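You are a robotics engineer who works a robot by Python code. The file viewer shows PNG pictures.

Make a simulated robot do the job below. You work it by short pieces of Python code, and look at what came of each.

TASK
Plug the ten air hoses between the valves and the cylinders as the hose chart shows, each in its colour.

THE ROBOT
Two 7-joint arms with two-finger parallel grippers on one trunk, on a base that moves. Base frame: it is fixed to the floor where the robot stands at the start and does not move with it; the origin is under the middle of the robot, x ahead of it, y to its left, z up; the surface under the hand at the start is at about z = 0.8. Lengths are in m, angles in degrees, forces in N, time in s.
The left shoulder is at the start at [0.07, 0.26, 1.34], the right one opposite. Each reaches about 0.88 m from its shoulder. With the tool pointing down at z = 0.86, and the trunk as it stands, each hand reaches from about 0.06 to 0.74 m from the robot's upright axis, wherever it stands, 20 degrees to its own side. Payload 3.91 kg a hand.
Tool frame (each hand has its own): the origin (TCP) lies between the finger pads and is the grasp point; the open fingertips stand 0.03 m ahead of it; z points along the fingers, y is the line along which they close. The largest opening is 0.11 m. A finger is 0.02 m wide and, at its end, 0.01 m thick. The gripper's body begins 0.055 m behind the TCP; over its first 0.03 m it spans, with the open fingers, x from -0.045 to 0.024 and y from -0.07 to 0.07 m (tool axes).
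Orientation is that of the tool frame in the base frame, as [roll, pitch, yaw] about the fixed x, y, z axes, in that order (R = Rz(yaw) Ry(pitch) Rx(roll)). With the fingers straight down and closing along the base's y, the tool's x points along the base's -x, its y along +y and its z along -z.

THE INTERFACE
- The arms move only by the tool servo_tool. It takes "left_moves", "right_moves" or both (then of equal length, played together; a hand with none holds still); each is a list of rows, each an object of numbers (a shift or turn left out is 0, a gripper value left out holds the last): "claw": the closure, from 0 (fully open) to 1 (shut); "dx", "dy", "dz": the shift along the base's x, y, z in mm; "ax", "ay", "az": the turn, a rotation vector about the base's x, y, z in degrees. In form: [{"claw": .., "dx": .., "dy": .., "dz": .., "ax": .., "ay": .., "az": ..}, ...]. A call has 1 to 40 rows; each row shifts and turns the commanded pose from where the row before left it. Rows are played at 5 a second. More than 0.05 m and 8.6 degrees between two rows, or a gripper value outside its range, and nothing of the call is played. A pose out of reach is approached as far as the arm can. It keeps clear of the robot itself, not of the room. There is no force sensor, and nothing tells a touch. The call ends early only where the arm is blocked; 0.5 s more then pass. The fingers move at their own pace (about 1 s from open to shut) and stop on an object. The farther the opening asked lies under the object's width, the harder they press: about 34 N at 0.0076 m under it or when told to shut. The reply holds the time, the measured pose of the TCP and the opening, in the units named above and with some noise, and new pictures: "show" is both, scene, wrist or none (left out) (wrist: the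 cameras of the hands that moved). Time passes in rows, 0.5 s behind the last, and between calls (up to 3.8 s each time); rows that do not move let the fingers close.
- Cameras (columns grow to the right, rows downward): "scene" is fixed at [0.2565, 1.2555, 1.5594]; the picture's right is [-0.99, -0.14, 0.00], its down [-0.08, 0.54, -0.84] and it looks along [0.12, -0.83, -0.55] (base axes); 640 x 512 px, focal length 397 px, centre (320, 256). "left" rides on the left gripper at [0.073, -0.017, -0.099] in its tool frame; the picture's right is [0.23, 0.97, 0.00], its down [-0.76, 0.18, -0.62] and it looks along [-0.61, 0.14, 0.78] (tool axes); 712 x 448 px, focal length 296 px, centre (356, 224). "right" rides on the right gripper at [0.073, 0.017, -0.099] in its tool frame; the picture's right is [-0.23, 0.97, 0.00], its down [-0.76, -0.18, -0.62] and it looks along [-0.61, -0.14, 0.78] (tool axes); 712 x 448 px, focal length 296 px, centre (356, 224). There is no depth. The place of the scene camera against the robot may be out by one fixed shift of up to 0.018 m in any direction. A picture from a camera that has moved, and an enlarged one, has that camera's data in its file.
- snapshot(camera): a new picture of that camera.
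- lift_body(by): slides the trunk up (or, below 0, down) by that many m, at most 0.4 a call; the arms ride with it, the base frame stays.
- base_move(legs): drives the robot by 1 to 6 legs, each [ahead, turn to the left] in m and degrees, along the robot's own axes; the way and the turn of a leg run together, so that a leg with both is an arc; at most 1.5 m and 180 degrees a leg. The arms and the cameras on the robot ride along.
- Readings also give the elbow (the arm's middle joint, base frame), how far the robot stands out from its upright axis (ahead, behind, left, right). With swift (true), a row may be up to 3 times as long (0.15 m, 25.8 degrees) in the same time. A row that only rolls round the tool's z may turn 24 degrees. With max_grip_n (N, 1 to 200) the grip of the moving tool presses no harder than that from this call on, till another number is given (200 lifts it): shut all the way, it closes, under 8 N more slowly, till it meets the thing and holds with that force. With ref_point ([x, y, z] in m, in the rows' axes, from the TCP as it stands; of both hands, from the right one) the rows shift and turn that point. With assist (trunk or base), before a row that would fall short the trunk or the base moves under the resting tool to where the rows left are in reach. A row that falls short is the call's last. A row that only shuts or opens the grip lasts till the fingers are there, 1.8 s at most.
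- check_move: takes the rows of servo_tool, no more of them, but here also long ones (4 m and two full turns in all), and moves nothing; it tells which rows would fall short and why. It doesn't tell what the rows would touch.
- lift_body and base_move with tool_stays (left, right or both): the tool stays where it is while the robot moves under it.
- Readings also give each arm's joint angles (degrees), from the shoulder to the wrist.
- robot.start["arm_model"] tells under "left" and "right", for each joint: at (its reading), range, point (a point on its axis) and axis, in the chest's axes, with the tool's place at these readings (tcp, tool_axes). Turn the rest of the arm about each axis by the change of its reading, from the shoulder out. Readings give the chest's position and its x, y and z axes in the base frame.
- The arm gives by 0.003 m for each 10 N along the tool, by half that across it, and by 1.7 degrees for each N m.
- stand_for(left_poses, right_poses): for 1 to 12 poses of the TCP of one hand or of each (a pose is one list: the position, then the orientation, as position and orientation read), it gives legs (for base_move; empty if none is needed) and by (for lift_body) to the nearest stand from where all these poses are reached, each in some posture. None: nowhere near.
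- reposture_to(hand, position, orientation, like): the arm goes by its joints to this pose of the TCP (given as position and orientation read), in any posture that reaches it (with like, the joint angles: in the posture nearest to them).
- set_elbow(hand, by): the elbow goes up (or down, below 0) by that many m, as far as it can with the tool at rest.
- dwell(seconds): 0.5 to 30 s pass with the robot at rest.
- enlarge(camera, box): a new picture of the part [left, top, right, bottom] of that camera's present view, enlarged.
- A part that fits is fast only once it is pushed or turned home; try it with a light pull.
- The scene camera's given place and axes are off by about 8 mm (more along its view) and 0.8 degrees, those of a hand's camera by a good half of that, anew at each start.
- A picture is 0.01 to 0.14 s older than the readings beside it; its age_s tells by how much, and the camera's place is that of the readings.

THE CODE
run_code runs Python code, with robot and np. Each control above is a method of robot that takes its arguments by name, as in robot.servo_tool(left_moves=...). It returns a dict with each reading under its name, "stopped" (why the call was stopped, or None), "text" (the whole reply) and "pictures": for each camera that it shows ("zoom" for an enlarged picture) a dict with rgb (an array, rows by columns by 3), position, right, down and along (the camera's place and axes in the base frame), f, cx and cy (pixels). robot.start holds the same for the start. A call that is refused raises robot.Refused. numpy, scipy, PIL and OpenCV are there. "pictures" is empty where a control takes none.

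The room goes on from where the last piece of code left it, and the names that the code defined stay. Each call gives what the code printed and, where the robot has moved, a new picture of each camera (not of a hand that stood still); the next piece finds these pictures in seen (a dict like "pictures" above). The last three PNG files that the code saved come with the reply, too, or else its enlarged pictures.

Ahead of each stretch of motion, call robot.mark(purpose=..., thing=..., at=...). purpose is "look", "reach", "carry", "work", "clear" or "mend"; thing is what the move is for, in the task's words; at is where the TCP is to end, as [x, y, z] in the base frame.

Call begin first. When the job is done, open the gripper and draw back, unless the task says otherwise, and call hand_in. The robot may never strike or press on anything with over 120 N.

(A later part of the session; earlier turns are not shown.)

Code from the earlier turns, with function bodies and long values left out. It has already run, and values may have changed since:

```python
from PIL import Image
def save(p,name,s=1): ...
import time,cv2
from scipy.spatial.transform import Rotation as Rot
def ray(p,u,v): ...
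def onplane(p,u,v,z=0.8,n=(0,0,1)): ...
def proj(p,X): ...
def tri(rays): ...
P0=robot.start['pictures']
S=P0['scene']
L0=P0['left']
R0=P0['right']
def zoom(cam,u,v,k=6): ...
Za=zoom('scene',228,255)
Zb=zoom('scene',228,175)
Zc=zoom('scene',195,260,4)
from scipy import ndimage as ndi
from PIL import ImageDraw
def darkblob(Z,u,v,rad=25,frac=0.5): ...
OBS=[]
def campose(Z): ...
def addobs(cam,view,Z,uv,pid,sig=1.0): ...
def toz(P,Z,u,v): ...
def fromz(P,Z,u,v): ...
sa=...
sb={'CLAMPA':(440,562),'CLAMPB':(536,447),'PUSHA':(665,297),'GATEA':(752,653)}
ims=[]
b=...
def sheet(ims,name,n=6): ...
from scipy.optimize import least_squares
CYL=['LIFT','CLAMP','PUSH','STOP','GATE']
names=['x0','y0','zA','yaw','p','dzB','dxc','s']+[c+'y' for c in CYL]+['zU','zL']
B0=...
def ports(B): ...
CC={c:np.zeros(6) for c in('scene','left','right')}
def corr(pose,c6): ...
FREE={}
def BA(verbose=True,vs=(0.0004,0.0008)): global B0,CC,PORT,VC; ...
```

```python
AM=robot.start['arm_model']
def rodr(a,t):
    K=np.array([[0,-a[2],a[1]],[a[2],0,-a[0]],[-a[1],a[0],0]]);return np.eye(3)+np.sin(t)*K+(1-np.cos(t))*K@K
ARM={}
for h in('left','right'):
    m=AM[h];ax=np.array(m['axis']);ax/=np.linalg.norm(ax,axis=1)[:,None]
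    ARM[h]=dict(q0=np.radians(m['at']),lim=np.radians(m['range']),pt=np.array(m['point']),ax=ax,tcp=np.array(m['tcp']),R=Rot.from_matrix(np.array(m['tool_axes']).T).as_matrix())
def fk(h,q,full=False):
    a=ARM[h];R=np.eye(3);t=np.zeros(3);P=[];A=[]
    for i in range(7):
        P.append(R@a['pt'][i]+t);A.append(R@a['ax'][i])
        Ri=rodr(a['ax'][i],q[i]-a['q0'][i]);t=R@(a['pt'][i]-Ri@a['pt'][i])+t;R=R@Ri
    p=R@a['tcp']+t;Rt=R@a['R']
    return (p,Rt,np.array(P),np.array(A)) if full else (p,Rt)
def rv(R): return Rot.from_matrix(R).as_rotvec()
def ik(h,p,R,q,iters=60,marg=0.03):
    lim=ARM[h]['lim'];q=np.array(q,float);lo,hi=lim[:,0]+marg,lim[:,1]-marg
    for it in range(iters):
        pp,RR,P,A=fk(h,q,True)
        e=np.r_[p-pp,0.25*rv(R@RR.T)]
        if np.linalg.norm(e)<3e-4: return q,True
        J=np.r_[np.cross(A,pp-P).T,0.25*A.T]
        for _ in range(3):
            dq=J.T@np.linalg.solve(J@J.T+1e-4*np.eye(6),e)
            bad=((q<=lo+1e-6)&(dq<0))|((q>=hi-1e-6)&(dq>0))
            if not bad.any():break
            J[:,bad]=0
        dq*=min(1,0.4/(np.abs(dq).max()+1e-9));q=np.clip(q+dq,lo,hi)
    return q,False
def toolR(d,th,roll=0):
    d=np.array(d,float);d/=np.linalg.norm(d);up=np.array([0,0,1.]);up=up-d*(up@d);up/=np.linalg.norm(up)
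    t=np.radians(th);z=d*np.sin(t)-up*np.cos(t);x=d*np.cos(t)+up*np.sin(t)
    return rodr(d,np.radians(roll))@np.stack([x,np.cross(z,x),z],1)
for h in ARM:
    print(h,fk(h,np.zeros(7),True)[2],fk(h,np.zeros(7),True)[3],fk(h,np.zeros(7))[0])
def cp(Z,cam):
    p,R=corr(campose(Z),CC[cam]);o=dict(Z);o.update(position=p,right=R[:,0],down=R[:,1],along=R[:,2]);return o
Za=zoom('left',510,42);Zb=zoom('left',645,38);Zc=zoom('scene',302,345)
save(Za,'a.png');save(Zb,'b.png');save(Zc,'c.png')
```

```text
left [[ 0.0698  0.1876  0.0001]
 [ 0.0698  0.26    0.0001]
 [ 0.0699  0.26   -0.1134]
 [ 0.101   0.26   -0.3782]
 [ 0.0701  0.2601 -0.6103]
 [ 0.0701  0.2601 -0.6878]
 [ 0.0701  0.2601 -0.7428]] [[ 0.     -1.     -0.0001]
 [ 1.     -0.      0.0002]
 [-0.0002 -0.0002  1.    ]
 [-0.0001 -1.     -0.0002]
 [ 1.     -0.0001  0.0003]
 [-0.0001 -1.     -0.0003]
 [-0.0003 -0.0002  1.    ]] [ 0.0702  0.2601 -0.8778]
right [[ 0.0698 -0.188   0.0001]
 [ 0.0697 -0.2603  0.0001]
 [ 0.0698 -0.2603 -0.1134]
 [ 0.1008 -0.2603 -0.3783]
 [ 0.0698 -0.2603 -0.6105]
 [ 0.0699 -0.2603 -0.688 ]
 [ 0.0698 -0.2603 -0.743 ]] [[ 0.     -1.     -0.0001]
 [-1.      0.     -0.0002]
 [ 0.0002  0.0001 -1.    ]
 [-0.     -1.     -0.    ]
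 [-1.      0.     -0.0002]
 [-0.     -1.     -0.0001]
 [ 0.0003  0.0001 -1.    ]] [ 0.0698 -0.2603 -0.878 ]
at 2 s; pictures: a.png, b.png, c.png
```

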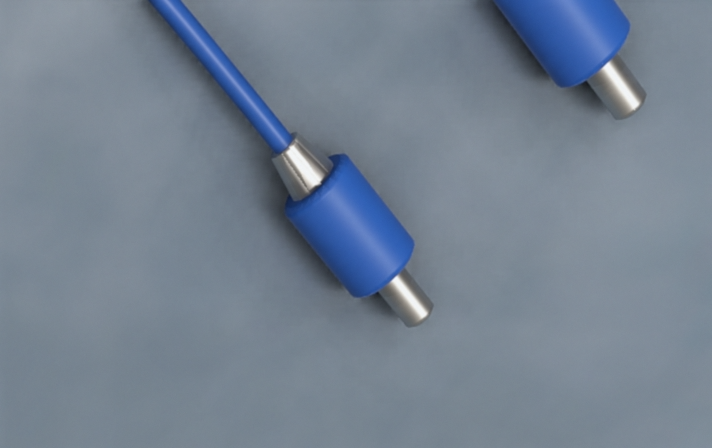

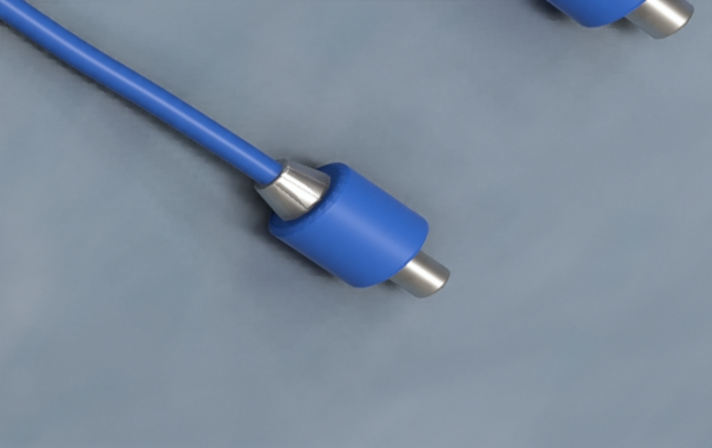

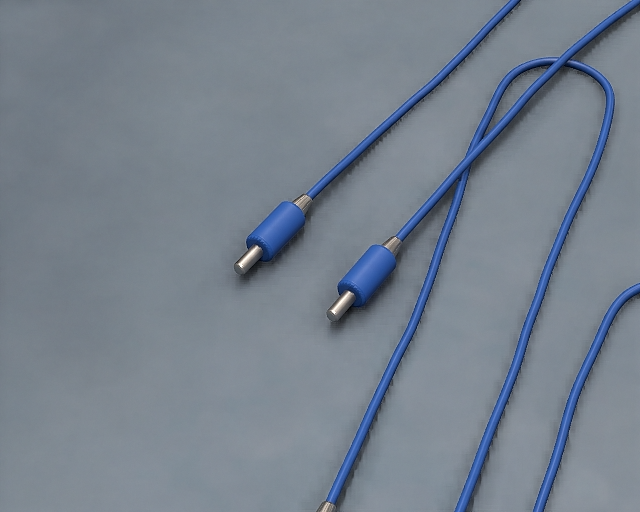

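```python
from scipy.spatial import ConvexHull
DIM=dict(rb=0.0075,Lb=0.030,rp=0.0034,Lp=0.016,Lc=0.012)
ANG=np.linspace(0,2*np.pi,48,endpoint=False)
def rings(c,d,prof):
    a=np.cross(d,[0.13,0.27,0.95]);a/=np.linalg.norm(a);b=np.cross(d,a)
    circ=np.outer(np.cos(ANG),a)+np.outer(np.sin(ANG),b)
    return np.concatenate([c+d*s+circ*r for s,r in prof])
def parts(c,d,D):
    # c: centre of the body
    h=D['Lb']/2;e=0.0012;f=0.001
    body=[(-h,D['rb']-e),(-h+.3*e,D['rb']-.3*e),(-h+e,D['rb']),(h-e,D['rb']),(h-.3*e,D['rb']-.3*e),(h,D['rb']-e)]
    T=h+D['Lp'];pin=[(h,D['rp']),(T-f,D['rp']),(T-.3*f,D['rp']-.3*f),(T,D['rp']-f)]
    cone=[(-h,0.0046),(-h-D['Lc'],0.003)]
    return [rings(c,d,p) for p in(body,pin,cone)]
def hull(P,X):
    u=proj(P,X);H=ConvexHull(u);return u[H.vertices],H.equations
def sdist(eq,p): return (p@eq[:,:2].T+eq[:,2]).max(1)
def colness(rgb,col):
    r=rgb.astype(float);s=r.sum(2)+30
    return (r[...,2]-r[...,0])/s if col=='b' else (r[...,0]*.5+r[...,1]*.5-r[...,2])/s
def samp(poly,step=3):
    pts=[];ns=[];q=np.roll(poly,-1,0);L=np.linalg.norm(q-poly,axis=1);cs=np.r_[0,np.cumsum(L)]
    t=np.arange(0,cs[-1],step);i=np.searchsorted(cs,t,side='right')-1
    e=(q-poly)[i]/L[i,None];return poly[i]+e*(t-cs[i])[:,None],np.stack([e[:,1],-e[:,0]],1)
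def edges(P,c,d,D,col,rng):
    H=[hull(P,X) for X in parts(c,d,D)]
    if 'cn' not in P:
        P['cn']=ndi.gaussian_filter(colness(P['rgb'],col),0.8);P['sm']=ndi.gaussian_filter(P['rgb'].astype(float),(0.9,0.9,0))
    hh,ww=P['cn'].shape;ts=np.arange(-rng,rng+.01,0.5);out=[]
    front=(np.array(P['position'])-c)@d>D['Lb']/2
    back=(np.array(P['position'])-c)@d<-D['Lb']/2
    for k in(0,1):
        p,n=samp(H[k][0],3 if k==0 else 2)
        ok=(p[:,0]>rng+1)&(p[:,0]<ww-rng-1)&(p[:,1]>rng+1)&(p[:,1]<hh-rng-1)
        if k==0:
            ok&=sdist(H[2][1],p)>(2 if back else -99); ok&=sdist(H[1][1],p)>(2 if front else -99)
        else: ok&=sdist(H[0][1],p)>3
        if 'occ' in P and ok.any():
            pi=np.clip(p.astype(int),0,[ww-1,hh-1]);ok&=~P['occ'][pi[:,1],pi[:,0]]
        p,n=p[ok],n[ok]
        if len(p)==0: out.append(np.zeros((0,2)));continue
        Q=p[:,None]+n[:,None]*ts[None,:,None];co=[Q[...,1]-.5,Q[...,0]-.5]
        if k==0:
            v=ndi.map_coordinates(P['cn'],co,order=1);g=-np.gradient(v,axis=1)*2;thr=0.022
        else:
            v=np.stack([ndi.map_coordinates(P['sm'][...,j],co,order=1) for j in range(3)],-1)
            g=np.linalg.norm(np.gradient(v,axis=1),axis=2)*2;thr=4
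            g=g*np.exp(-.5*(ts/(rng*.8))**2)
        j=g.argmax(1);gm=g[np.arange(len(j)),j];good=(gm>thr)&(j>0)&(j<len(ts)-1)
        out.append(Q[np.arange(len(j)),j][good])
    return out
def dirv(yaw,pit): return np.array([np.cos(yaw)*np.cos(pit),np.sin(yaw)*np.cos(pit),np.sin(pit)])
def fitgen(views,col,x0,mk,prior=None,rngs=(16,10,6,4,3),wp=0.7):
    x=np.array(x0,float)
    for it,rng in enumerate(rngs):
        E=[edges(P,*mk(x),col,rng) for P in views]
        def res(x):
            c,d,D=mk(x);pp=parts(c,d,D);r=[]
            for P,e in zip(views,E):
                for k in(0,1):
                    if len(e[k]) and (k==0 or it>=min(2,len(rngs)-1)): r.append(sdist(hull(P,pp[k])[1],e[k])*(1 if k==0 else wp))
            if prior is not None: r.append(prior(x))
            return np.concatenate(r)
        s=least_squares(res,x,loss='soft_l1' if it<2 else 'cauchy',f_scale=max(rng/5,0.8),x_scale='jac',diff_step=None,max_nfev=25);x=s.x
    return x,E,float(np.median(np.abs(s.fun)))
def overlay(P,c,d,D=None,E=None,crop=110,sc=1):
    D=D or DIM;im=Image.fromarray(P['rgb']).resize((int(P['rgb'].shape[1]*sc),int(P['rgb'].shape[0]*sc)),Image.BICUBIC);dr=ImageDraw.Draw(im)
    for X in parts(c,d,D)[:2]:
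        v=hull(P,X)[0]*sc-.5;dr.line([tuple(p) for p in np.r_[v,v[:1]]],fill=(255,0,0))
    if E is not None:
        for e in E:
            for p in e: dr.point(tuple(p*sc-.5),fill=(0,255,0))
    if crop:
        u=proj(P,c+d*0.004)*sc;im=im.crop((int(u[0]-crop*sc),int(u[1]-crop*sc),int(u[0]+crop*sc),int(u[1]+crop*sc)))
    return im
A=cp(Za,'left');C=cp(Zc,'scene')
c0=tri([ray(A,350,225),ray(C,276,230)]);t0=tri([ray(A,421,318),ray(C,241,268)]);print(c0,t0)
d0=t0[0]-c0[0]
mk=lambda x:(x[:3],dirv(x[3],x[4]),dict(rb=x[5],Lb=x[6],rp=x[7],Lp=x[8],Lc=0.012))
x,E,m=fitgen([A,C],'b',[*c0[0],np.arctan2(d0[1],d0[0]),0,0.0075,0.03,0.0034,0.016],mk)
print(x,m);sheet([overlay(A,*mk(x),E[0],130,2),overlay(C,*mk(x),E[1],65,4)],'a.png')
```

```text
(array([0.4203, 0.5341, 0.8036]), [7.151257365361374e-05, 7.151257365355553e-05]) (array([0.4316, 0.5581, 0.8038]), [0.000811392686604615, 0.0008113926866048724])
[ 0.4208  0.5345  0.8028  1.1275 -0.0044  0.0069  0.026   0.003   0.0136] 0.1623652798532248
at 2 s; pictures: a.png
```

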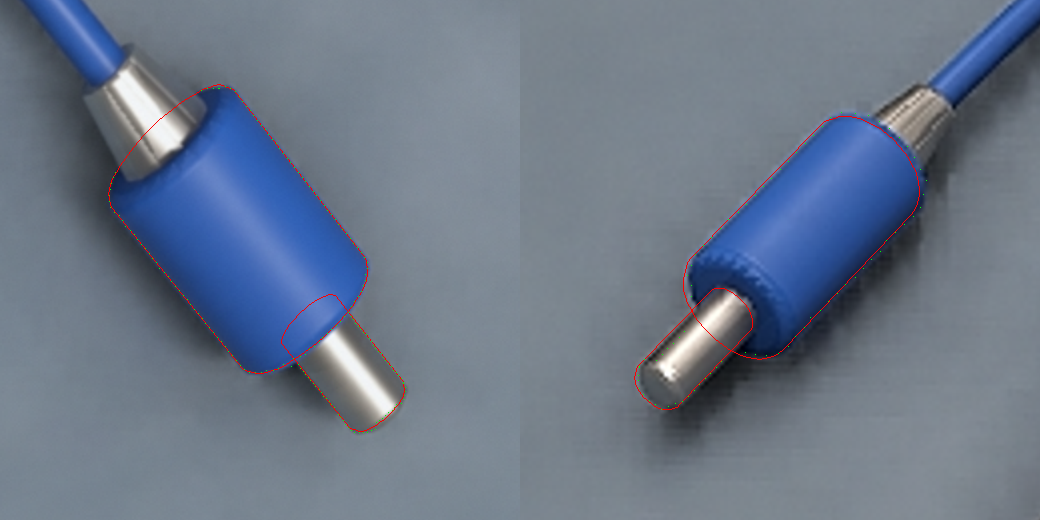

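```python
DIM=dict(rb=0.007,Lb=0.026,rp=0.003,Lp=0.014,Lc=0.011)
ZP=0.803
def zoomat(cam,P,X,k=6):
    u=proj(P,X);return zoom(cam,u[0],u[1],k)
def blobinit(P,col,X,rad):
    cn=ndi.gaussian_filter(colness(P['rgb'],col),1.0);m=cn>(0.2 if col=='b' else 0.2)
    u=proj(P,X);dist=np.linalg.norm(np.array(X)-P['position']);rp=0.007*P['f']/((np.array(X)-P['position'])@P['along'])
    dt=ndi.distance_transform_edt(m);core=dt>rp*0.55
    lab,n=ndi.label(core)
    if n==0: return None
    cs=np.array(ndi.center_of_mass(core,lab,range(1,n+1)))[:,::-1]+.5
    i=np.argmin(np.linalg.norm(cs-u,axis=1));return cs[i]
def fit_table(P,col,X,yaw,z=None,freepitch=False,rngs=(16,10,6,4,3)):
    z=ZP if z is None else z
    u=blobinit(P,col,X,60);c=onplane(P,*u,z)
    mk=lambda x:(np.array([x[0],x[1],z]),dirv(x[2],0),DIM)
    x,E,m=fitgen([P],col,[c[0],c[1],yaw],mk,rngs=rngs)
    return mk(x)[0],x[2],E[0],m
Sc=cp(S,'scene');Rc=cp(R0,'right');Lc=cp(L0,'left')
init=dict(b1=(311,455,80),b2=(336,460,80),b3=(299,395,75),b4=(321,399,78),b5=(294,341,65),b6=(309,348,65),y1=(309,276,75),y2=(326,281,72),y3=(344,267,85),y4=(361,262,87),y5=(364,229,-110),y6=(376,232,-115),y7=(312,207,-85),y8=(324,208,-88),b7=(278,212,70),b8=(288,214,70))
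PL={};ims=[]
for k,(u,v,yw) in init.items():
    X=onplane(Sc,u,v,ZP);Z=zoomat('scene',Sc,X);P=cp(Z,'scene')
    c,yaw,E,m=fit_table(P,k[0],X,np.radians(yw),rngs=(8,6,4,3,3));PL[k]=(c,yaw)
    ims.append(overlay(P,c,dirv(yaw,0),DIM,E,50,1.5));line=f'{k} {c} {np.degrees(yaw):.1f} {m:.2f}'
    got=False
    for cam,PP in(('left',Lc),('right',Rc)):
        uu=proj(PP,c)
        if 12<uu[0]<700 and 8<uu[1]<230 and (c-PP['position'])@PP['along']>0:
            Z2=zoomat(cam,PP,c);P2=cp(Z2,cam)
            c2,yaw2,E2,m2=fit_table(P2,k[0],c,yaw,rngs=(10,6,4,3,3));line+=f' | {cam} {c2} {np.degrees(yaw2):.1f} {m2:.2f}'
            ims.append(overlay(P2,c2,dirv(yaw2,0),DIM,E2,75,1));addobs(cam,0,Z2,proj(P2,c2),'T'+k,1.5);got=True;PL[k]=(c2,yaw2)
    if got: addobs('scene',0,Z,proj(P,c),'T'+k,1.5)
    print(line)
sheet(ims,'a.png',7)
s=BA();print(FREE)
```

```text
b1 [0.329  0.8264 0.803 ] 78.0 0.02
b2 [0.2819 0.8364 0.803 ] 78.1 0.05
b3 [0.3775 0.6959 0.803 ] 80.1 0.01 | left [0.3782 0.6958 0.803 ] 80.1 0.47
b4 [0.3299 0.7042 0.803 ] 80.4 0.27
b5 [0.4203 0.5342 0.803 ] 64.9 0.38 | left [0.4208 0.5344 0.803 ] 64.6 0.47
b6 [0.3774 0.5544 0.803 ] 65.9 0.25
y1 [0.4274 0.2469 0.803 ] 72.6 0.29 | right [0.4278 0.2472 0.803 ] 72.1 0.35
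y2 [0.3669 0.2681 0.803 ] 65.1 0.32 | right [0.3674 0.2681 0.803 ] 64.6 0.42
y3 [0.3271 0.199  0.803 ] 64.1 0.62 | right [0.3149 0.1884 0.803 ] 81.6 0.46
y4 [0.2692 0.155  0.803 ] 80.4 0.02
y5 [ 0.2705 -0.0704  0.803 ] -106.9 0.30 | right [ 0.2709 -0.0698  0.803 ] -107.4 0.03
y6 [ 0.226  -0.0598  0.803 ] -110.8 0.17
y7 [ 0.4897 -0.2334  0.803 ] -75.0 0.28 | right [ 0.4893 -0.2319  0.803 ] -73.3 0.45
y8 [ 0.4395 -0.2323  0.803 ] -77.7 0.18 | right [ 0.4393 -0.2311  0.803 ] -76.7 0.47
b7 [ 0.6217 -0.1733  0.803 ] 72.0 0.10 | right [ 0.6219 -0.173   0.803 ] 71.8 0.48
b8 [ 0.5762 -0.158   0.803 ] 71.8 0.09 | right [ 0.5762 -0.1577  0.803 ] 71.6 0.50
rms 1.2950275368499053 max 10.367830875544412
{'x0': (0.6552, 0.0042), 'y0': (0.2413, 0.0025), 'zA': (0.9195, 0.0047), 'yaw': (-0.0206, 0.0037), 'p': (0.0523, 0.0004), 'dzB': (0.0557, 0.0005), 'dxc': (0.0004, 0.0002), 's': (0.0906, 0.0009), 'LIFTy': (0.4762, 0.0038), 'CLAMPy': (0.2447, 0.0032), 'PUSHy': (0.014, 0.0037), 'STOPy': (0.5365, 0.004), 'GATEy': (-0.0472, 0.003), 'zU': (1.0875, 0.0038), 'zL': (0.914, 0.0048)}
scene [ 0.5102  5.1437 -6.7956] [-0.3247  0.4705  0.0902] sd [5.3546 4.635  9.1755]
left [-1.9428  1.6038 -1.4609] [ 0.2421  0.1529 -0.1617] sd [2.538  2.4015 3.6762]
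right [ 0.9669 -1.9891  0.1701] [ 0.5582 -0.0179 -0.1401] sd [2.7848 2.433  3.5033]
{'Tb3': array([0.3749, 0.6995, 0.8006]), 'Tb5': array([0.4183, 0.5364, 0.8004]), 'Tb7': array([ 0.6202, -0.1727,  0.8003]), 'Tb8': array([ 0.5745, -0.1574,  0.8004]), 'Ty1': array([0.4262, 0.2483, 0.8007]), 'Ty2': array([0.3657, 0.2694, 0.8007]), 'Ty3': array([0.3154, 0.1918, 0.7989]), 'Ty5': array([ 0.2688, -0.0689,  0.8007]), 'Ty7': array([ 0.4874, -0.2316,  0.8005]), 'Ty8': array([ 0.4373, -0.2308,  0.8005])}
at 2 s; pictures: a.png
```

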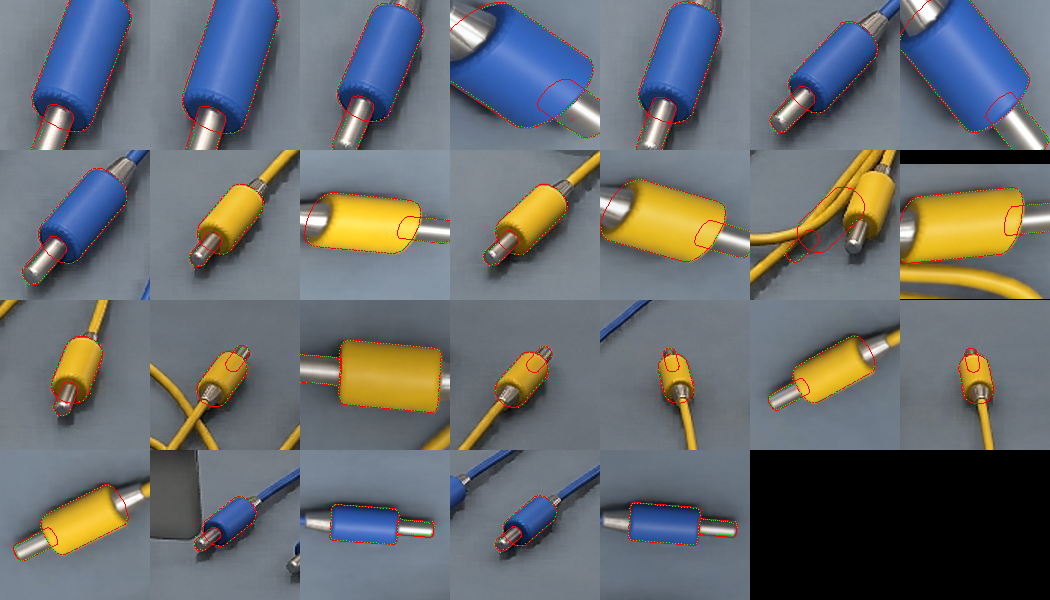

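```python
OBS[:]=[o for o in OBS if o['id']!='Ty3'];FREE.pop('Ty3')
s=BA();print(FREE)
Z=zoom('scene',345,250,6);save(Z,'a.png',1.8)
Z=zoom('right',455,35,4);save(Z,'b.png',1.6)
```

```text
rms 0.13075864072923057 max 0.44708879605327834
{'x0': (0.6556, 0.0042), 'y0': (0.2407, 0.0025), 'zA': (0.9215, 0.0047), 'yaw': (-0.0192, 0.0037), 'p': (0.0522, 0.0004), 'dzB': (0.0552, 0.0005), 'dxc': (0.0, 0.0002), 's': (0.0904, 0.0009), 'LIFTy': (0.4745, 0.0038), 'CLAMPy': (0.2436, 0.0032), 'PUSHy': (0.0128, 0.0037), 'STOPy': (0.535, 0.0039), 'GATEy': (-0.0475, 0.003), 'zU': (1.0873, 0.0038), 'zL': (0.9165, 0.0047)}
scene [-1.1915  9.312   4.4875] [-0.0625  0.4214  0.299 ] sd [5.3356 4.6616 9.1235]
left [-0.5363  1.5313 -1.4458] [ 0.0408 -0.1496 -0.2384] sd [2.5436 2.4105 3.6775]
right [-0.0905 -1.2884 -0.0995] [ 0.4144  0.0758 -0.2044] sd [2.79   2.4407 3.5077]
{'Tb3': array([0.3779, 0.696 , 0.8029]), 'Tb5': array([0.4205, 0.5345, 0.803 ]), 'Tb7': array([ 0.6215, -0.1729,  0.8029]), 'Tb8': array([ 0.5758, -0.1577,  0.8029]), 'Ty1': array([0.4274, 0.2473, 0.8029]), 'Ty2': array([0.367 , 0.2683, 0.8029]), 'Ty5': array([ 0.2706, -0.0698,  0.8029]), 'Ty7': array([ 0.4891, -0.2319,  0.803 ]), 'Ty8': array([ 0.439 , -0.2311,  0.803 ])}
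at 2 s; pictures: a.png, b.png
```

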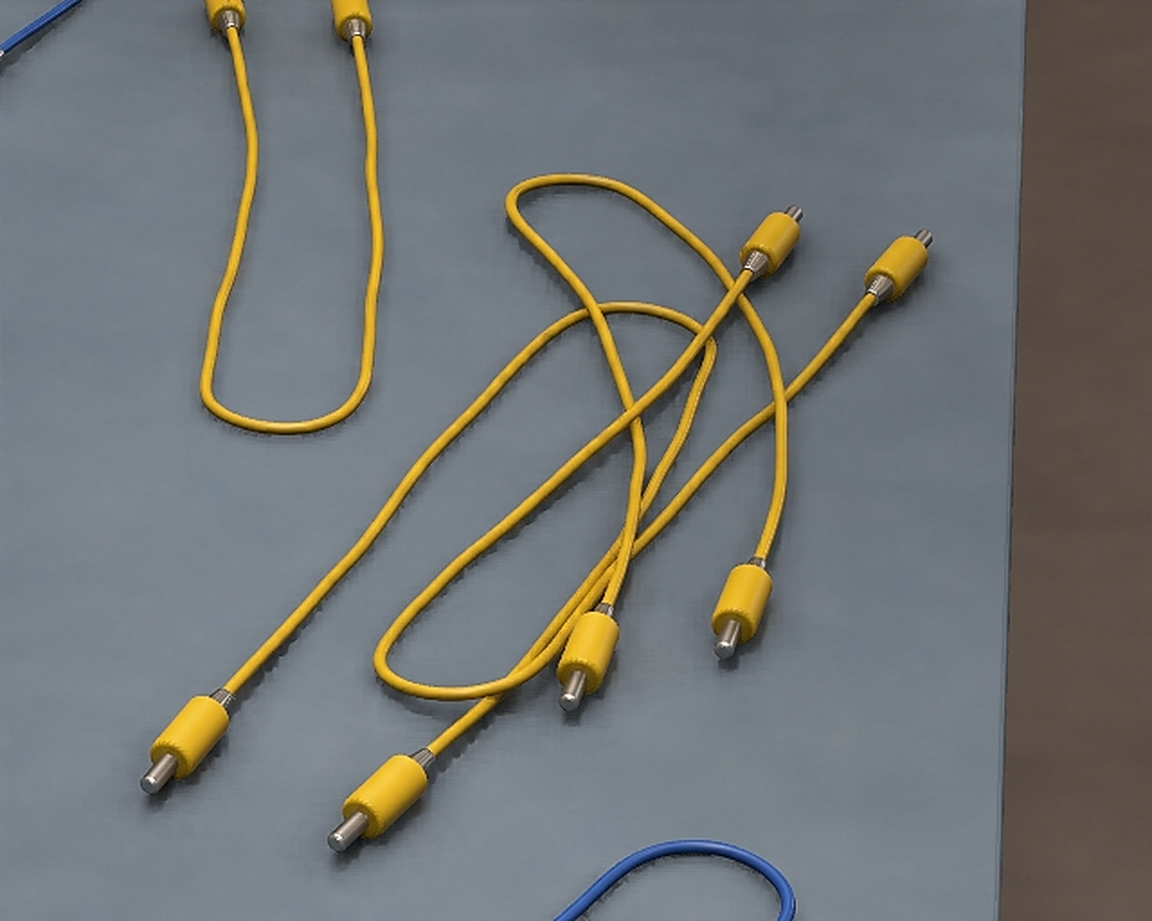

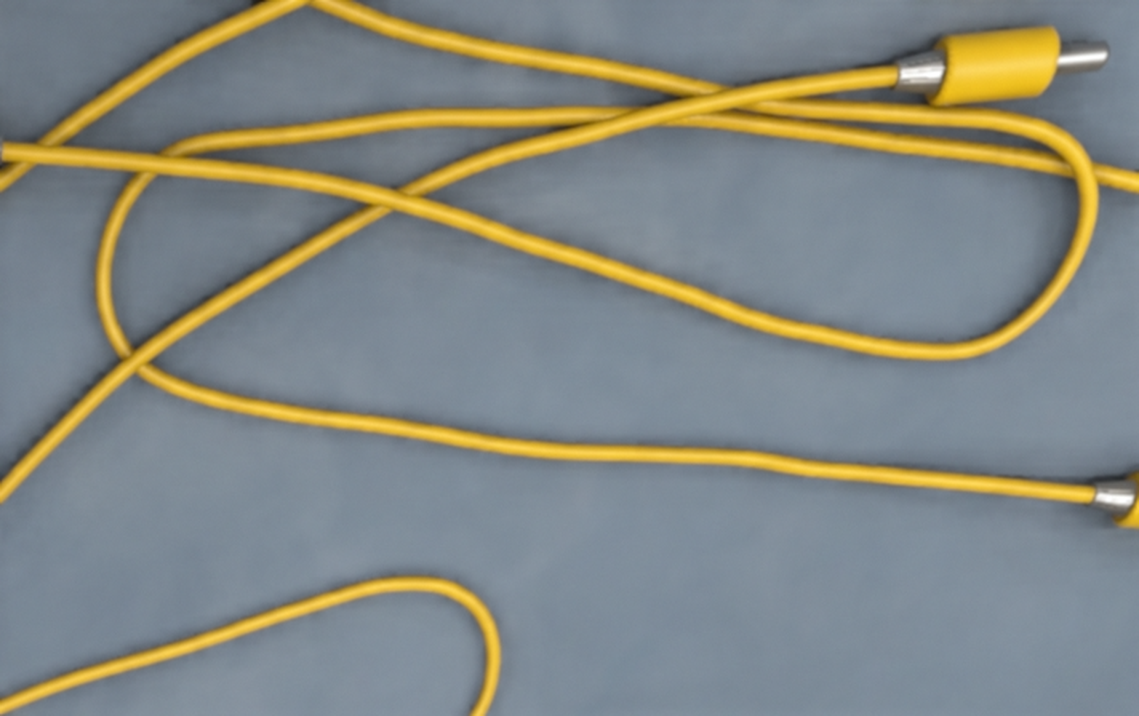

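```python
ZP=0.803
Sc=cp(S,'scene')
PL['y3']=(np.array([0.3149,0.1884,ZP]),np.radians(81.6))
def griplocal(th,clear=0.001,front=0.0035):
    t=np.radians(th);low=-0.01*np.sin(t)-0.03*np.cos(t);hgt=low-clear+0.007
    sf=0.01*np.cos(t)+0.03*np.sin(t)+front;s=sf-0.013
    dl=np.array([np.cos(t),0,np.sin(t)]);ul=np.array([np.sin(t),0,-np.cos(t)])
    return dl*s+ul*hgt,dl
def pickpose(c,yaw,th):
    R=toolR(dirv(yaw,0),th);g,_=griplocal(th);return np.array(c)-R@g,R
def portpose(k,th,back=0,roll=0):
    d=dirv(B0['yaw'],0);R=toolR(d,th,roll);g,_=griplocal(th);return PORT[k]-d*(0.013+back)-R@g,R
def Rz(a): return rodr(np.array([0,0,1.]),a)
rng_=np.random.default_rng(0)
def margin(h,q):
    l=ARM[h]['lim'];return np.degrees(np.minimum(q-l[:,0],l[:,1]-q).min())
def bestik(h,p,R,stand,n=8,seeds=()):
    bx,by,hd,cz=stand;Rb=Rz(np.radians(hd));pl=Rb.T@(p-[bx,by,cz]);Rl=Rb.T@R;sg=1 if h=='left' else -1
    if np.linalg.norm(pl-Rl[:,2]*0.19-[0.07,0.26*sg,0])>0.69: return None
    best=None
    for i in range(n+len(seeds)):
        q0=seeds[i] if i<len(seeds) else np.radians([rng_.uniform(-20,110),rng_.uniform(10,80),rng_.uniform(-110,20),rng_.uniform(40,120),rng_.uniform(-50,50),rng_.uniform(-60,60),rng_.uniform(-120,120)])
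        q,ok=ik(h,pl,Rl,q0,40,0.02)
        if not ok: continue
        for mg in(0.1,0.2,0.35,0.5):
            l=ARM[h]['lim'];q2,ok=ik(h,pl,Rl,np.clip(q,l[:,0]+mg,l[:,1]-mg),20,mg)
            if not ok:break
            q=q2
        P=fk(h,q,True)[2];el=P[3]
        if el[2]+cz<0.9 or (el[0]<0.22 and el[1]*sg<0.24): continue
        m=margin(h,q)
        if best is None or m>best[0]: best=(m,q)
        if m>27:break
    return best
t=time.time()
for stand in[(0,0,0,1.34),(0,0,0,1.2),(0,0.25,0,1.34),(0,0.25,0,1.2),(-0.1,0.25,0,1.2)]:
    print(stand)
    for h in('left','right'):
        f=lambda b:'--' if b is None else '%d'%b[0]
        print(' ',h[0],' '.join(k+':'+f(bestik(h,*pickpose(*PL[k],55),stand)) for k in PL))
        print('   ',' '.join(k+':'+f(bestik(h,*portpose(k,55),stand)) for k in ['STOPA','LIFTA','1B','CLAMPA','3B','CLAMPB','5B','PUSHA','PUSHB','GATEA','GATEB']))
print(time.time()-t)
```

```text
(0, 0, 0, 1.34)
  l b1:28 b2:28 b3:28 b4:40 b5:26 b6:20 y1:-- y2:-- y3:-- y4:-- y5:28 y6:26 y7:17 y8:20 b7:-- b8:--
    STOPA:28 LIFTA:46 1B:54 CLAMPA:28 3B:28 CLAMPB:28 5B:48 PUSHA:23 PUSHB:22 GATEA:28 GATEB:18
  r b1:-- b2:-- b3:-- b4:-- b5:-- b6:-- y1:18 y2:11 y3:28 y4:28 y5:-- y6:-- y7:-- y8:-- b7:37 b8:28
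    STOPA:-- LIFTA:-- 1B:-- CLAMPA:-- 3B:-- CLAMPB:1 5B:5 PUSHA:21 PUSHB:21 GATEA:30 GATEB:28
(0, 0, 0, 1.2)
  l b1:38 b2:50 b3:25 b4:27 b5:13 b6:14 y1:-- y2:-- y3:-- y4:-- y5:24 y6:20 y7:23 y8:24 b7:-- b8:--
    STOPA:51 LIFTA:28 1B:28 CLAMPA:24 3B:34 CLAMPB:21 5B:36 PUSHA:20 PUSHB:11 GATEA:25 GATEB:19
  r b1:-- b2:-- b3:-- b4:-- b5:-- b6:-- y1:22 y2:15 y3:31 y4:23 y5:-- y6:-- y7:-- y8:-- b7:49 b8:37
    STOPA:-- LIFTA:-- 1B:-- CLAMPA:-- 3B:-- CLAMPB:-- 5B:11 PUSHA:6 PUSHB:12 GATEA:24 GATEB:26
(0, 0.25, 0, 1.34)
  l b1:20 b2:20 b3:3 b4:2 b5:-- b6:-- y1:-- y2:-- y3:-- y4:-- y5:5 y6:8 y7:-- y8:-- b7:-- b8:--
    STOPA:47 LIFTA:28 1B:28 CLAMPA:24 3B:28 CLAMPB:22 5B:11 PUSHA:3 PUSHB:-- GATEA:-- GATEB:--
  r b1:-- b2:-- b3:-- b4:-- b5:11 b6:10 y1:33 y2:28 y3:28 y4:24 y5:-- y6:-- y7:18 y8:13 b7:-- b8:23
    STOPA:-- LIFTA:-- 1B:11 CLAMPA:21 3B:30 CLAMPB:22 5B:28 PUSHA:20 PUSHB:27 GATEA:39 GATEB:44
(0, 0.25, 0, 1.2)
  l b1:7 b2:9 b3:-- b4:-- b5:-- b6:-- y1:-- y2:-- y3:-- y4:-- y5:9 y6:10 y7:-- y8:-- b7:-- b8:--
    STOPA:32 LIFTA:20 1B:28 CLAMPA:20 3B:31 CLAMPB:11 5B:17 PUSHA:-- PUSHB:-- GATEA:-- GATEB:--
  r b1:-- b2:-- b3:-- b4:-- b5:15 b6:12 y1:27 y2:17 y3:13 y4:7 y5:3 y6:3 y7:1 y8:-- b7:29 b8:28
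    STOPA:-- LIFTA:-- 1B:16 CLAMPA:11 3B:28 CLAMPB:20 5B:28 PUSHA:21 PUSHB:22 GATEA:28 GATEB:30
(-0.1, 0.25, 0, 1.2)
  l b1:8 b2:8 b3:-- b4:-- b5:-- b6:-- y1:-- y2:-- y3:-- y4:-- y5:7 y6:9 y7:-- y8:-- b7:-- b8:--
    STOPA:49 LIFTA:29 1B:41 CLAMPA:25 3B:26 CLAMPB:14 5B:9 PUSHA:-- PUSHB:-- GATEA:-- GATEB:--
  r b1:-- b2:-- b3:-- b4:-- b5:13 b6:11 y1:31 y2:32 y3:28 y4:20 y5:-- y6:1 y7:10 y8:5 b7:-- b8:16
    STOPA:-- LIFTA:-- 1B:11 CLAMPA:15 3B:28 CLAMPB:21 5B:40 PUSHA:30 PUSHB:29 GATEA:28 GATEB:28
48.36344575881958
at 2 s; pictures: none, as the robot has not moved
```

```python
Sc=cp(S,'scene');Rc=cp(R0,'right');Lc=cp(L0,'left')
zt=0.796
for nm,uv in dict(board_bl_front=(164,376),board_bl_back=(159,375),tfar_left=(2,486),tfar=(135,311),tFR=(387,190),tnear=(378,510),loopend=(119,396),leg1=(147,338),leg2=(153,358),loop78=(318,246),loop12=(352,238),loop34=(344,224),loop56=(329,269),loopb78=(318,187),loopb12=(362,350),loopb34=(342,313),loopb56=(358,286)).items(): print(nm,onplane(Sc,*uv,zt))
print('R: board br',onplane(Rc,340,229,zt),'table far right',onplane(Rc,267,292,zt))
for xx in(0.70,0.72,0.75,0.8,0.85):
    print(xx,[onplane(Sc,*uv,xx,(1,0,0)) for uv in[(118,230),(128,37),(226,22),(160,185),(128,25),(212,17)]])
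Z=zoom('scene',170,110,2.5);save(Z,'a.png',1.5)
Z=zoom('scene',420,340,2.5);save(Z,'b.png',1.2)
```

```text
board_bl_front [0.7072 0.6812 0.796 ]
board_bl_back [0.7203 0.68   0.796 ]
tfar_left [0.8866 0.9595 0.796 ]
tfar [0.8952 0.4727 0.796 ]
tFR [ 0.1766 -0.4729  0.796 ]
tnear [0.2019 0.909  0.796 ]
loopend [0.7818 0.7478 0.796 ]
leg1 [0.8086 0.5689 0.796 ]
leg2 [0.7598 0.6319 0.796 ]
loop78 [0.4257 0.0555 0.796 ]
loop12 [ 0.3084 -0.0169  0.796 ]
loop34 [ 0.3467 -0.1207  0.796 ]
loop56 [0.3702 0.1928 0.796 ]
loopb78 [ 0.4976 -0.4649  0.796 ]
loopb12 [0.2465 0.5366 0.796 ]
loopb34 [0.3091 0.4031 0.796 ]
loopb56 [0.2708 0.2718 0.796 ]
R: board br [ 0.6789 -0.1981  0.796 ] table far right [ 0.8653 -0.4741  0.796 ]
0.7 [array([0.7   , 0.6879, 1.1965]), array([0.7   , 0.5093, 1.4875]), array([ 0.7   , -0.017 ,  1.4851]), array([0.7   , 0.5189, 1.2115]), array([0.7   , 0.5003, 1.5054]), array([0.7   , 0.0884, 1.5015])]
0.72 [array([0.72  , 0.6622, 1.1806]), array([0.72  , 0.4755, 1.4848]), array([ 0.72  , -0.0746,  1.4822]), array([0.72  , 0.4855, 1.1962]), array([0.72  , 0.4662, 1.5035]), array([0.72  , 0.0356, 1.4993])]
0.75 [array([0.75  , 0.6236, 1.1567]), array([0.75  , 0.4248, 1.4806]), array([ 0.75  , -0.161 ,  1.4778]), array([0.75  , 0.4355, 1.1733]), array([0.75  , 0.4149, 1.5005]), array([ 0.75  , -0.0437,  1.4961])]
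0.8 [array([0.8   , 0.5593, 1.1168]), array([0.8   , 0.3403, 1.4736]), array([ 0.8   , -0.3049,  1.4706]), array([0.8   , 0.3521, 1.1352]), array([0.8   , 0.3294, 1.4955]), array([ 0.8   , -0.1757,  1.4907])]
0.85 [array([0.85 , 0.495, 1.077]), array([0.85  , 0.2558, 1.4667]), array([ 0.85  , -0.4489,  1.4633]), array([0.85  , 0.2687, 1.097 ]), array([0.85  , 0.2439, 1.4906]), array([ 0.85  , -0.3078,  1.4853])]
at 2 s; pictures: a.png, b.png
```

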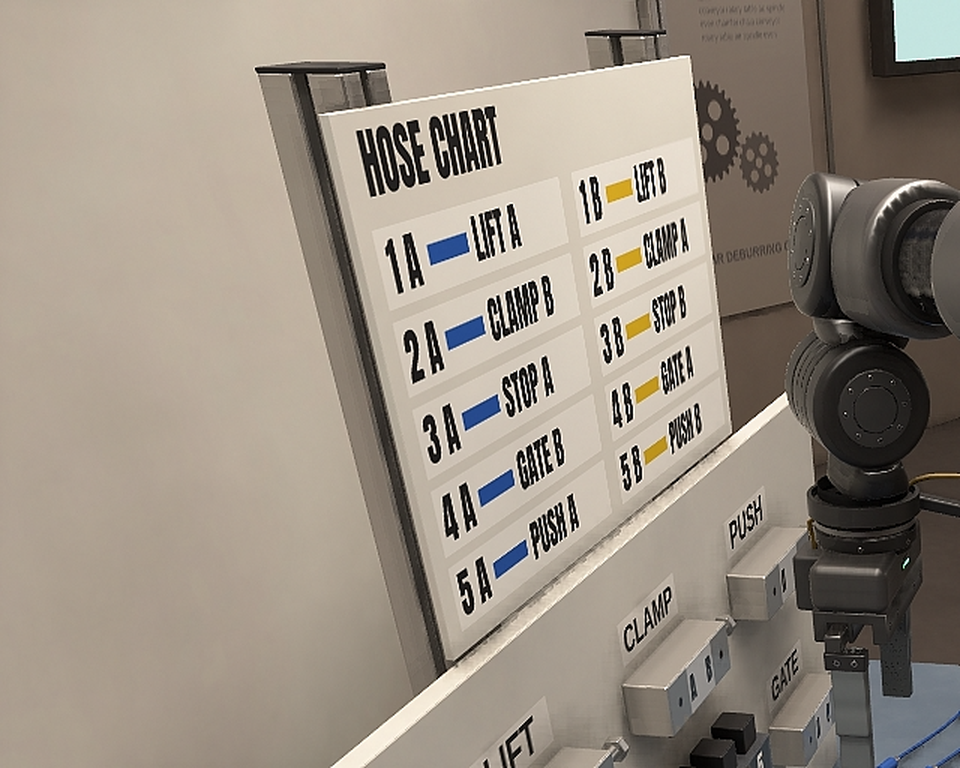

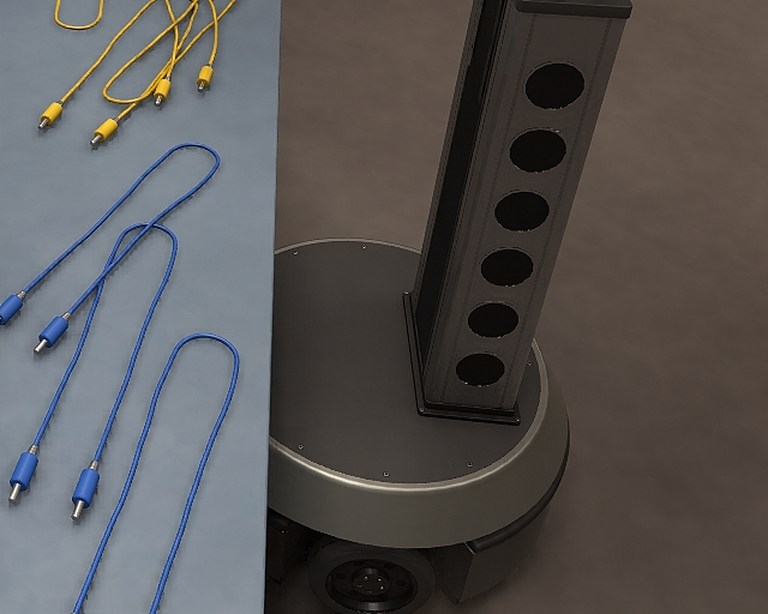

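```python
def R_of(o): return Rot.from_euler('xyz',o,degrees=True).as_matrix()
ST=dict(robot.start)
def tcp(h): return np.array(ST[h+'_position'],float),R_of(ST[h+'_orientation'])
FZ={}
for h,PP in(('left',Lc),('right',Rc)):
    p,R=tcp(h);print(h,R.T@(P0[h]['position']-p),R.T@campose(P0[h])[1])
    ims=[]
    for sg in(-1,1):
        Z=zoomat(h,PP,p+R@[0,sg*0.055,0.008],4);FZ[h,sg]=Z;P=cp(Z,h)
        im=Image.fromarray(Z['rgb']);d=ImageDraw.Draw(im)
        q=proj(P,np.array([p+R@v for v in[(0.01,sg*.055,-0.03),(0.01,sg*.055,0.03),(-0.01,sg*.055,0.03),(-0.01,sg*.055,-0.03)]]))
        d.line([tuple(a) for a in q],fill='red')
        q=proj(P,np.array([p+R@v for v in[(0.01,sg*.055,0.03),(0.01,sg*.065,0.03),(0.01,sg*.065,0.0)]]))
        d.line([tuple(a) for a in q],fill='red')
        a=np.array(im).astype(float);ims.append(Image.fromarray((255*(a/255)**0.6).astype(np.uint8)))
    sheet(ims,h+'.png')
```

```text
left [ 0.0737 -0.0167 -0.0985] [[ 0.2291 -0.7621 -0.6057]
 [ 0.9734  0.179   0.1429]
 [-0.0004 -0.6223  0.7828]]
right [ 0.0736  0.0164 -0.0983] [[-0.2268 -0.7607 -0.6081]
 [ 0.974  -0.1756 -0.1437]
 [ 0.0026 -0.6247  0.7808]]
at 2 s; pictures: left.png, right.png
```

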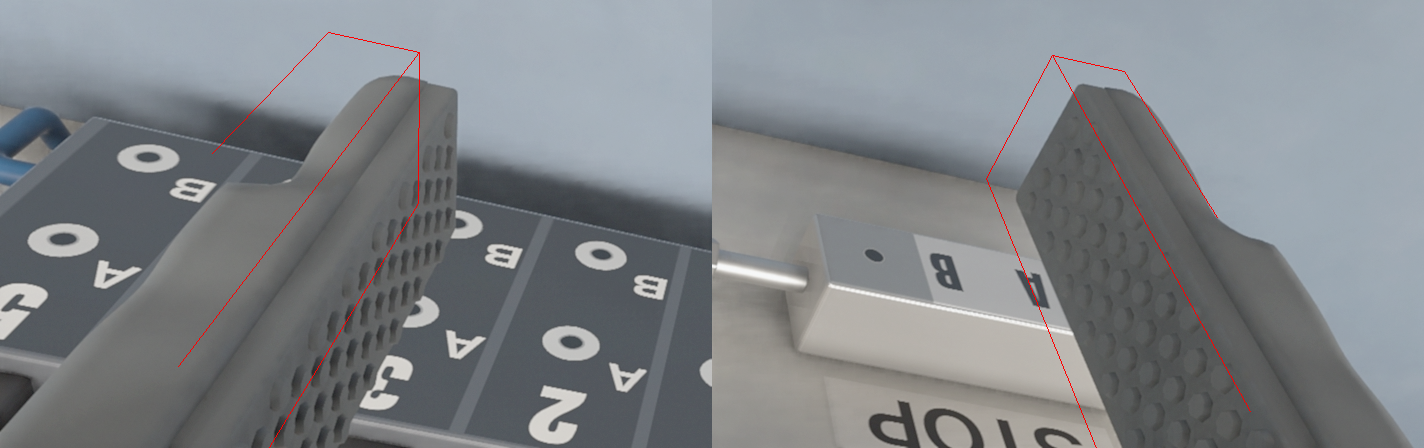

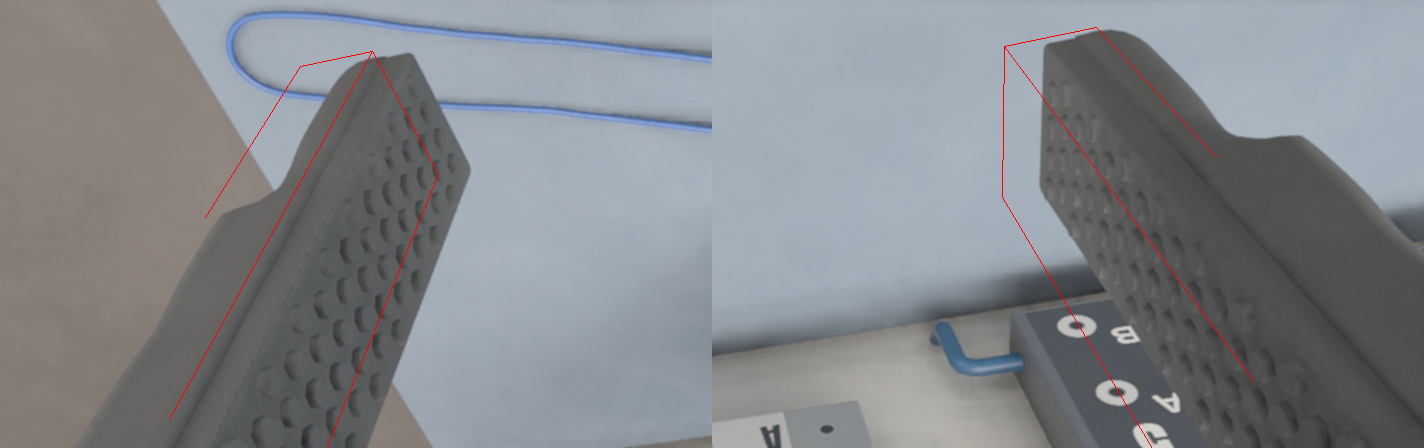

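```python
cl={('left',-1):[(457.5,89),(456,224)],('left',1):[(366,83),(304,198)],('right',-1):[(412,53),(471,170)],('right',1):[(332,44),(328,188)]}
ims=[]
for (h,sg),pts in cl.items():
    for (u,v) in pts:
        a=FZ[h,sg]['rgb'].astype(float);im=Image.fromarray((255*(a/255)**0.6).astype(np.uint8))
        u0,v0=int(u)-25,int(v)-25
        c=im.crop((u0,v0,u0+50,v0+50)).resize((250,250),Image.BICUBIC);d=ImageDraw.Draw(c);x,y=(u-u0)*5,(v-v0)*5
        d.line([x-5,y,x+5,y],fill='red');d.line([x,y-5,x,y+5],fill='red');ims.append(c)
sheet(ims,'a.png',4)
```

```text
at 2 s; pictures: a.png
```

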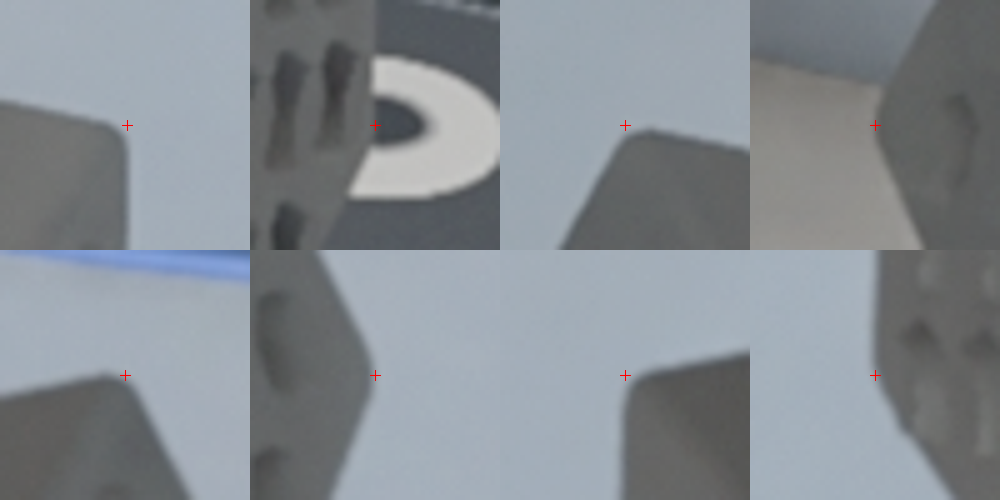

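```python
cl={('left',-1):[(457.5,89.5),(456,227)],('left',1):[(367,82.5),(303.5,197)],('right',-1):[(411.5,52),(471.5,171)],('right',1):[(332.5,44.5),(327.5,188)]}
MOUNT={}
for h in('left','right'):
    p,R=tcp(h);cpn,cR=campose(P0[h]);MOUNT[h]=(R.T@(cpn-p),Rot.from_matrix(R.T@cR).as_matrix())
FOBS=[]
for (h,sg),pts in cl.items():
    Z=FZ[h,sg]
    for sx,(u,v) in zip((1,-1),pts): FOBS.append((h,sx,sg*0.05495,((u-Z['cx'])/Z['f'],(v-Z['cy'])/Z['f']),2.0/Z['f']))
FW=np.array([0.0095,0.03])
def BA(verbose=True,vs=(0.0005,0.001),show=True):
    global B0,CC,PORT,VC,FW,ZP
    views=sorted({(o['cam'],o['view']) for o in OBS if o['cam']!='scene'},key=str)
    pk=ports(B0)
    fr=sorted({o['id'] for o in OBS if o['id'] not in pk})
    for k in fr:
        if k not in FREE:
            rs=[]
            for o in OBS:
                if o['id']==k:
                    p,R=corr(o['pose'],CC[o['cam']]);d=R@np.array([*o['xy'],1]);rs.append((p,d/np.linalg.norm(d)))
            FREE[k]=tri(rs)[0]
    x0=np.concatenate([[B0[n] for n in names]]+[CC[c] for c in('scene','left','right')]+[np.zeros(6*len(views))]+[FREE[k] for k in fr]+[FW])
    nb=len(names)
    def unpack(x):
        B=dict(zip(names,x[:nb]));C={c:x[nb+6*i:nb+6*i+6] for i,c in enumerate(('scene','left','right'))}
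        V={v:x[nb+18+6*i:nb+24+6*i] for i,v in enumerate(views)}
        o=nb+18+6*len(views);F={k:x[o+3*i:o+3*i+3] for i,k in enumerate(fr)}
        return B,C,V,F
    def res(x):
        B,C,V,F=unpack(x);pt=ports(B);pt.update(F);r=[];cache={}
        for o in OBS:
            key=(o['cam'],o['view'])
            if key not in cache:
                ps=corr(o['pose'],C[o['cam']])
                if key in V: ps=corr(ps,V[key])
                cache[key]=ps
            p,R=cache[key];q=R.T@(pt[o['id']]-p)
            r+=[(q[0]/q[2]-o['xy'][0])/o['sig'],(q[1]/q[2]-o['xy'][1])/o['sig']]
        M={h:corr(MOUNT[h],C[h]) for h in MOUNT}
        for h,sx,y,xy,sg in FOBS:
            p,R=M[h];q=R.T@(np.array([sx*x[-2],y,x[-1]])-p);r+=[(q[0]/q[2]-xy[0])/sg,(q[1]/q[2]-xy[1])/sg]
        r+=[(x[-2]-0.01)/0.001,(x[-1]-0.03)/0.0004]
        r+=list(C['scene']/np.array([.012,.012,.015,.01,.01,.01]))
        for c in('left','right'): r+=list(C[c]/np.array([.003,.003,.005,.006,.006,.006]))
        for v in views: r+=list(V[v]/np.array([vs[0]]*3+[vs[1]]*3))
        tz=[F[k][2] for k in fr if k.startswith('T')]
        if tz: r+=[(z-np.mean(tz))/0.0003 for z in tz]
        return np.array(r)
    s=least_squares(res,x0,x_scale='jac')
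    B0,CC,VC,F=unpack(s.x);FREE.update(F);PORT=ports(B0);FW=s.x[-2:]
    ZP=float(np.mean([F[k][2] for k in fr if k.startswith('T')]))
    sd=np.sqrt(np.diag(np.linalg.pinv(s.jac.T@s.jac)))
    if verbose:
        n=2*len(OBS);w=int(np.abs(s.fun[:n]).argmax())//2
        print('rms %.2f max %.2f'%(np.sqrt(np.mean(s.fun[:n]**2)),np.abs(s.fun[:n]).max()),OBS[w]['cam'],OBS[w]['view'],OBS[w]['id'],'fing',np.round(s.fun[n:n+16],1),FW,'ZP %.4f'%ZP)
        print(' '.join('%s=%.4f(%.1f)'%(n,B0[n],sd[i]*1000) for i,n in enumerate(names)))
        for i,c in enumerate(('scene','left','right')): print(c,np.round(CC[c][:3]*1000,1),np.round(np.degrees(CC[c][3:]),2),'sd',np.round(sd[nb+6*i:nb+6*i+3]*1000,1),np.round(np.degrees(sd[nb+6*i+3:nb+6*i+6]),2))
    return s
s=BA()
```

```text
rms 0.13 max 0.47 scene 0 5B fing [ 0.4 -0.7 -0.3  0.4  0.1  0.3 -0.2 -0.2 -0.   0.2 -0.2 -0.9 -0.1  0.3
  0.2  0.5] [0.0095 0.03  ] ZP 0.8027
x0=0.6533(1.2) y0=0.2355(0.6) zA=0.9211(1.3) yaw=-0.0227(1.8) p=0.0522(0.1) dzB=0.0552(0.3) dxc=-0.0001(0.2) s=0.0902(0.4) LIFTy=0.4692(1.7) CLAMPy=0.2386(1.8) PUSHy=0.0082(2.3) STOPy=0.5295(1.2) GATEy=-0.0524(0.7) zU=1.0867(1.2) zL=0.9161(1.4)
scene [-2.3  7.4  9.5] [-0.06  0.59  0.4 ] sd [3.3 1.8 3.5] [0.06 0.14 0.16]
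left [-4.3 -1.7 -2.7] [-0.01 -0.28 -0.08] sd [0.4 0.5 0.5] [0.18 0.12 0.09]
right [-4.5  0.   0.1] [ 0.7  -0.   -0.07] sd [0.3 0.5 0.4] [0.15 0.09 0.08]
at 2 s; pictures: none, as the robot has not moved
```

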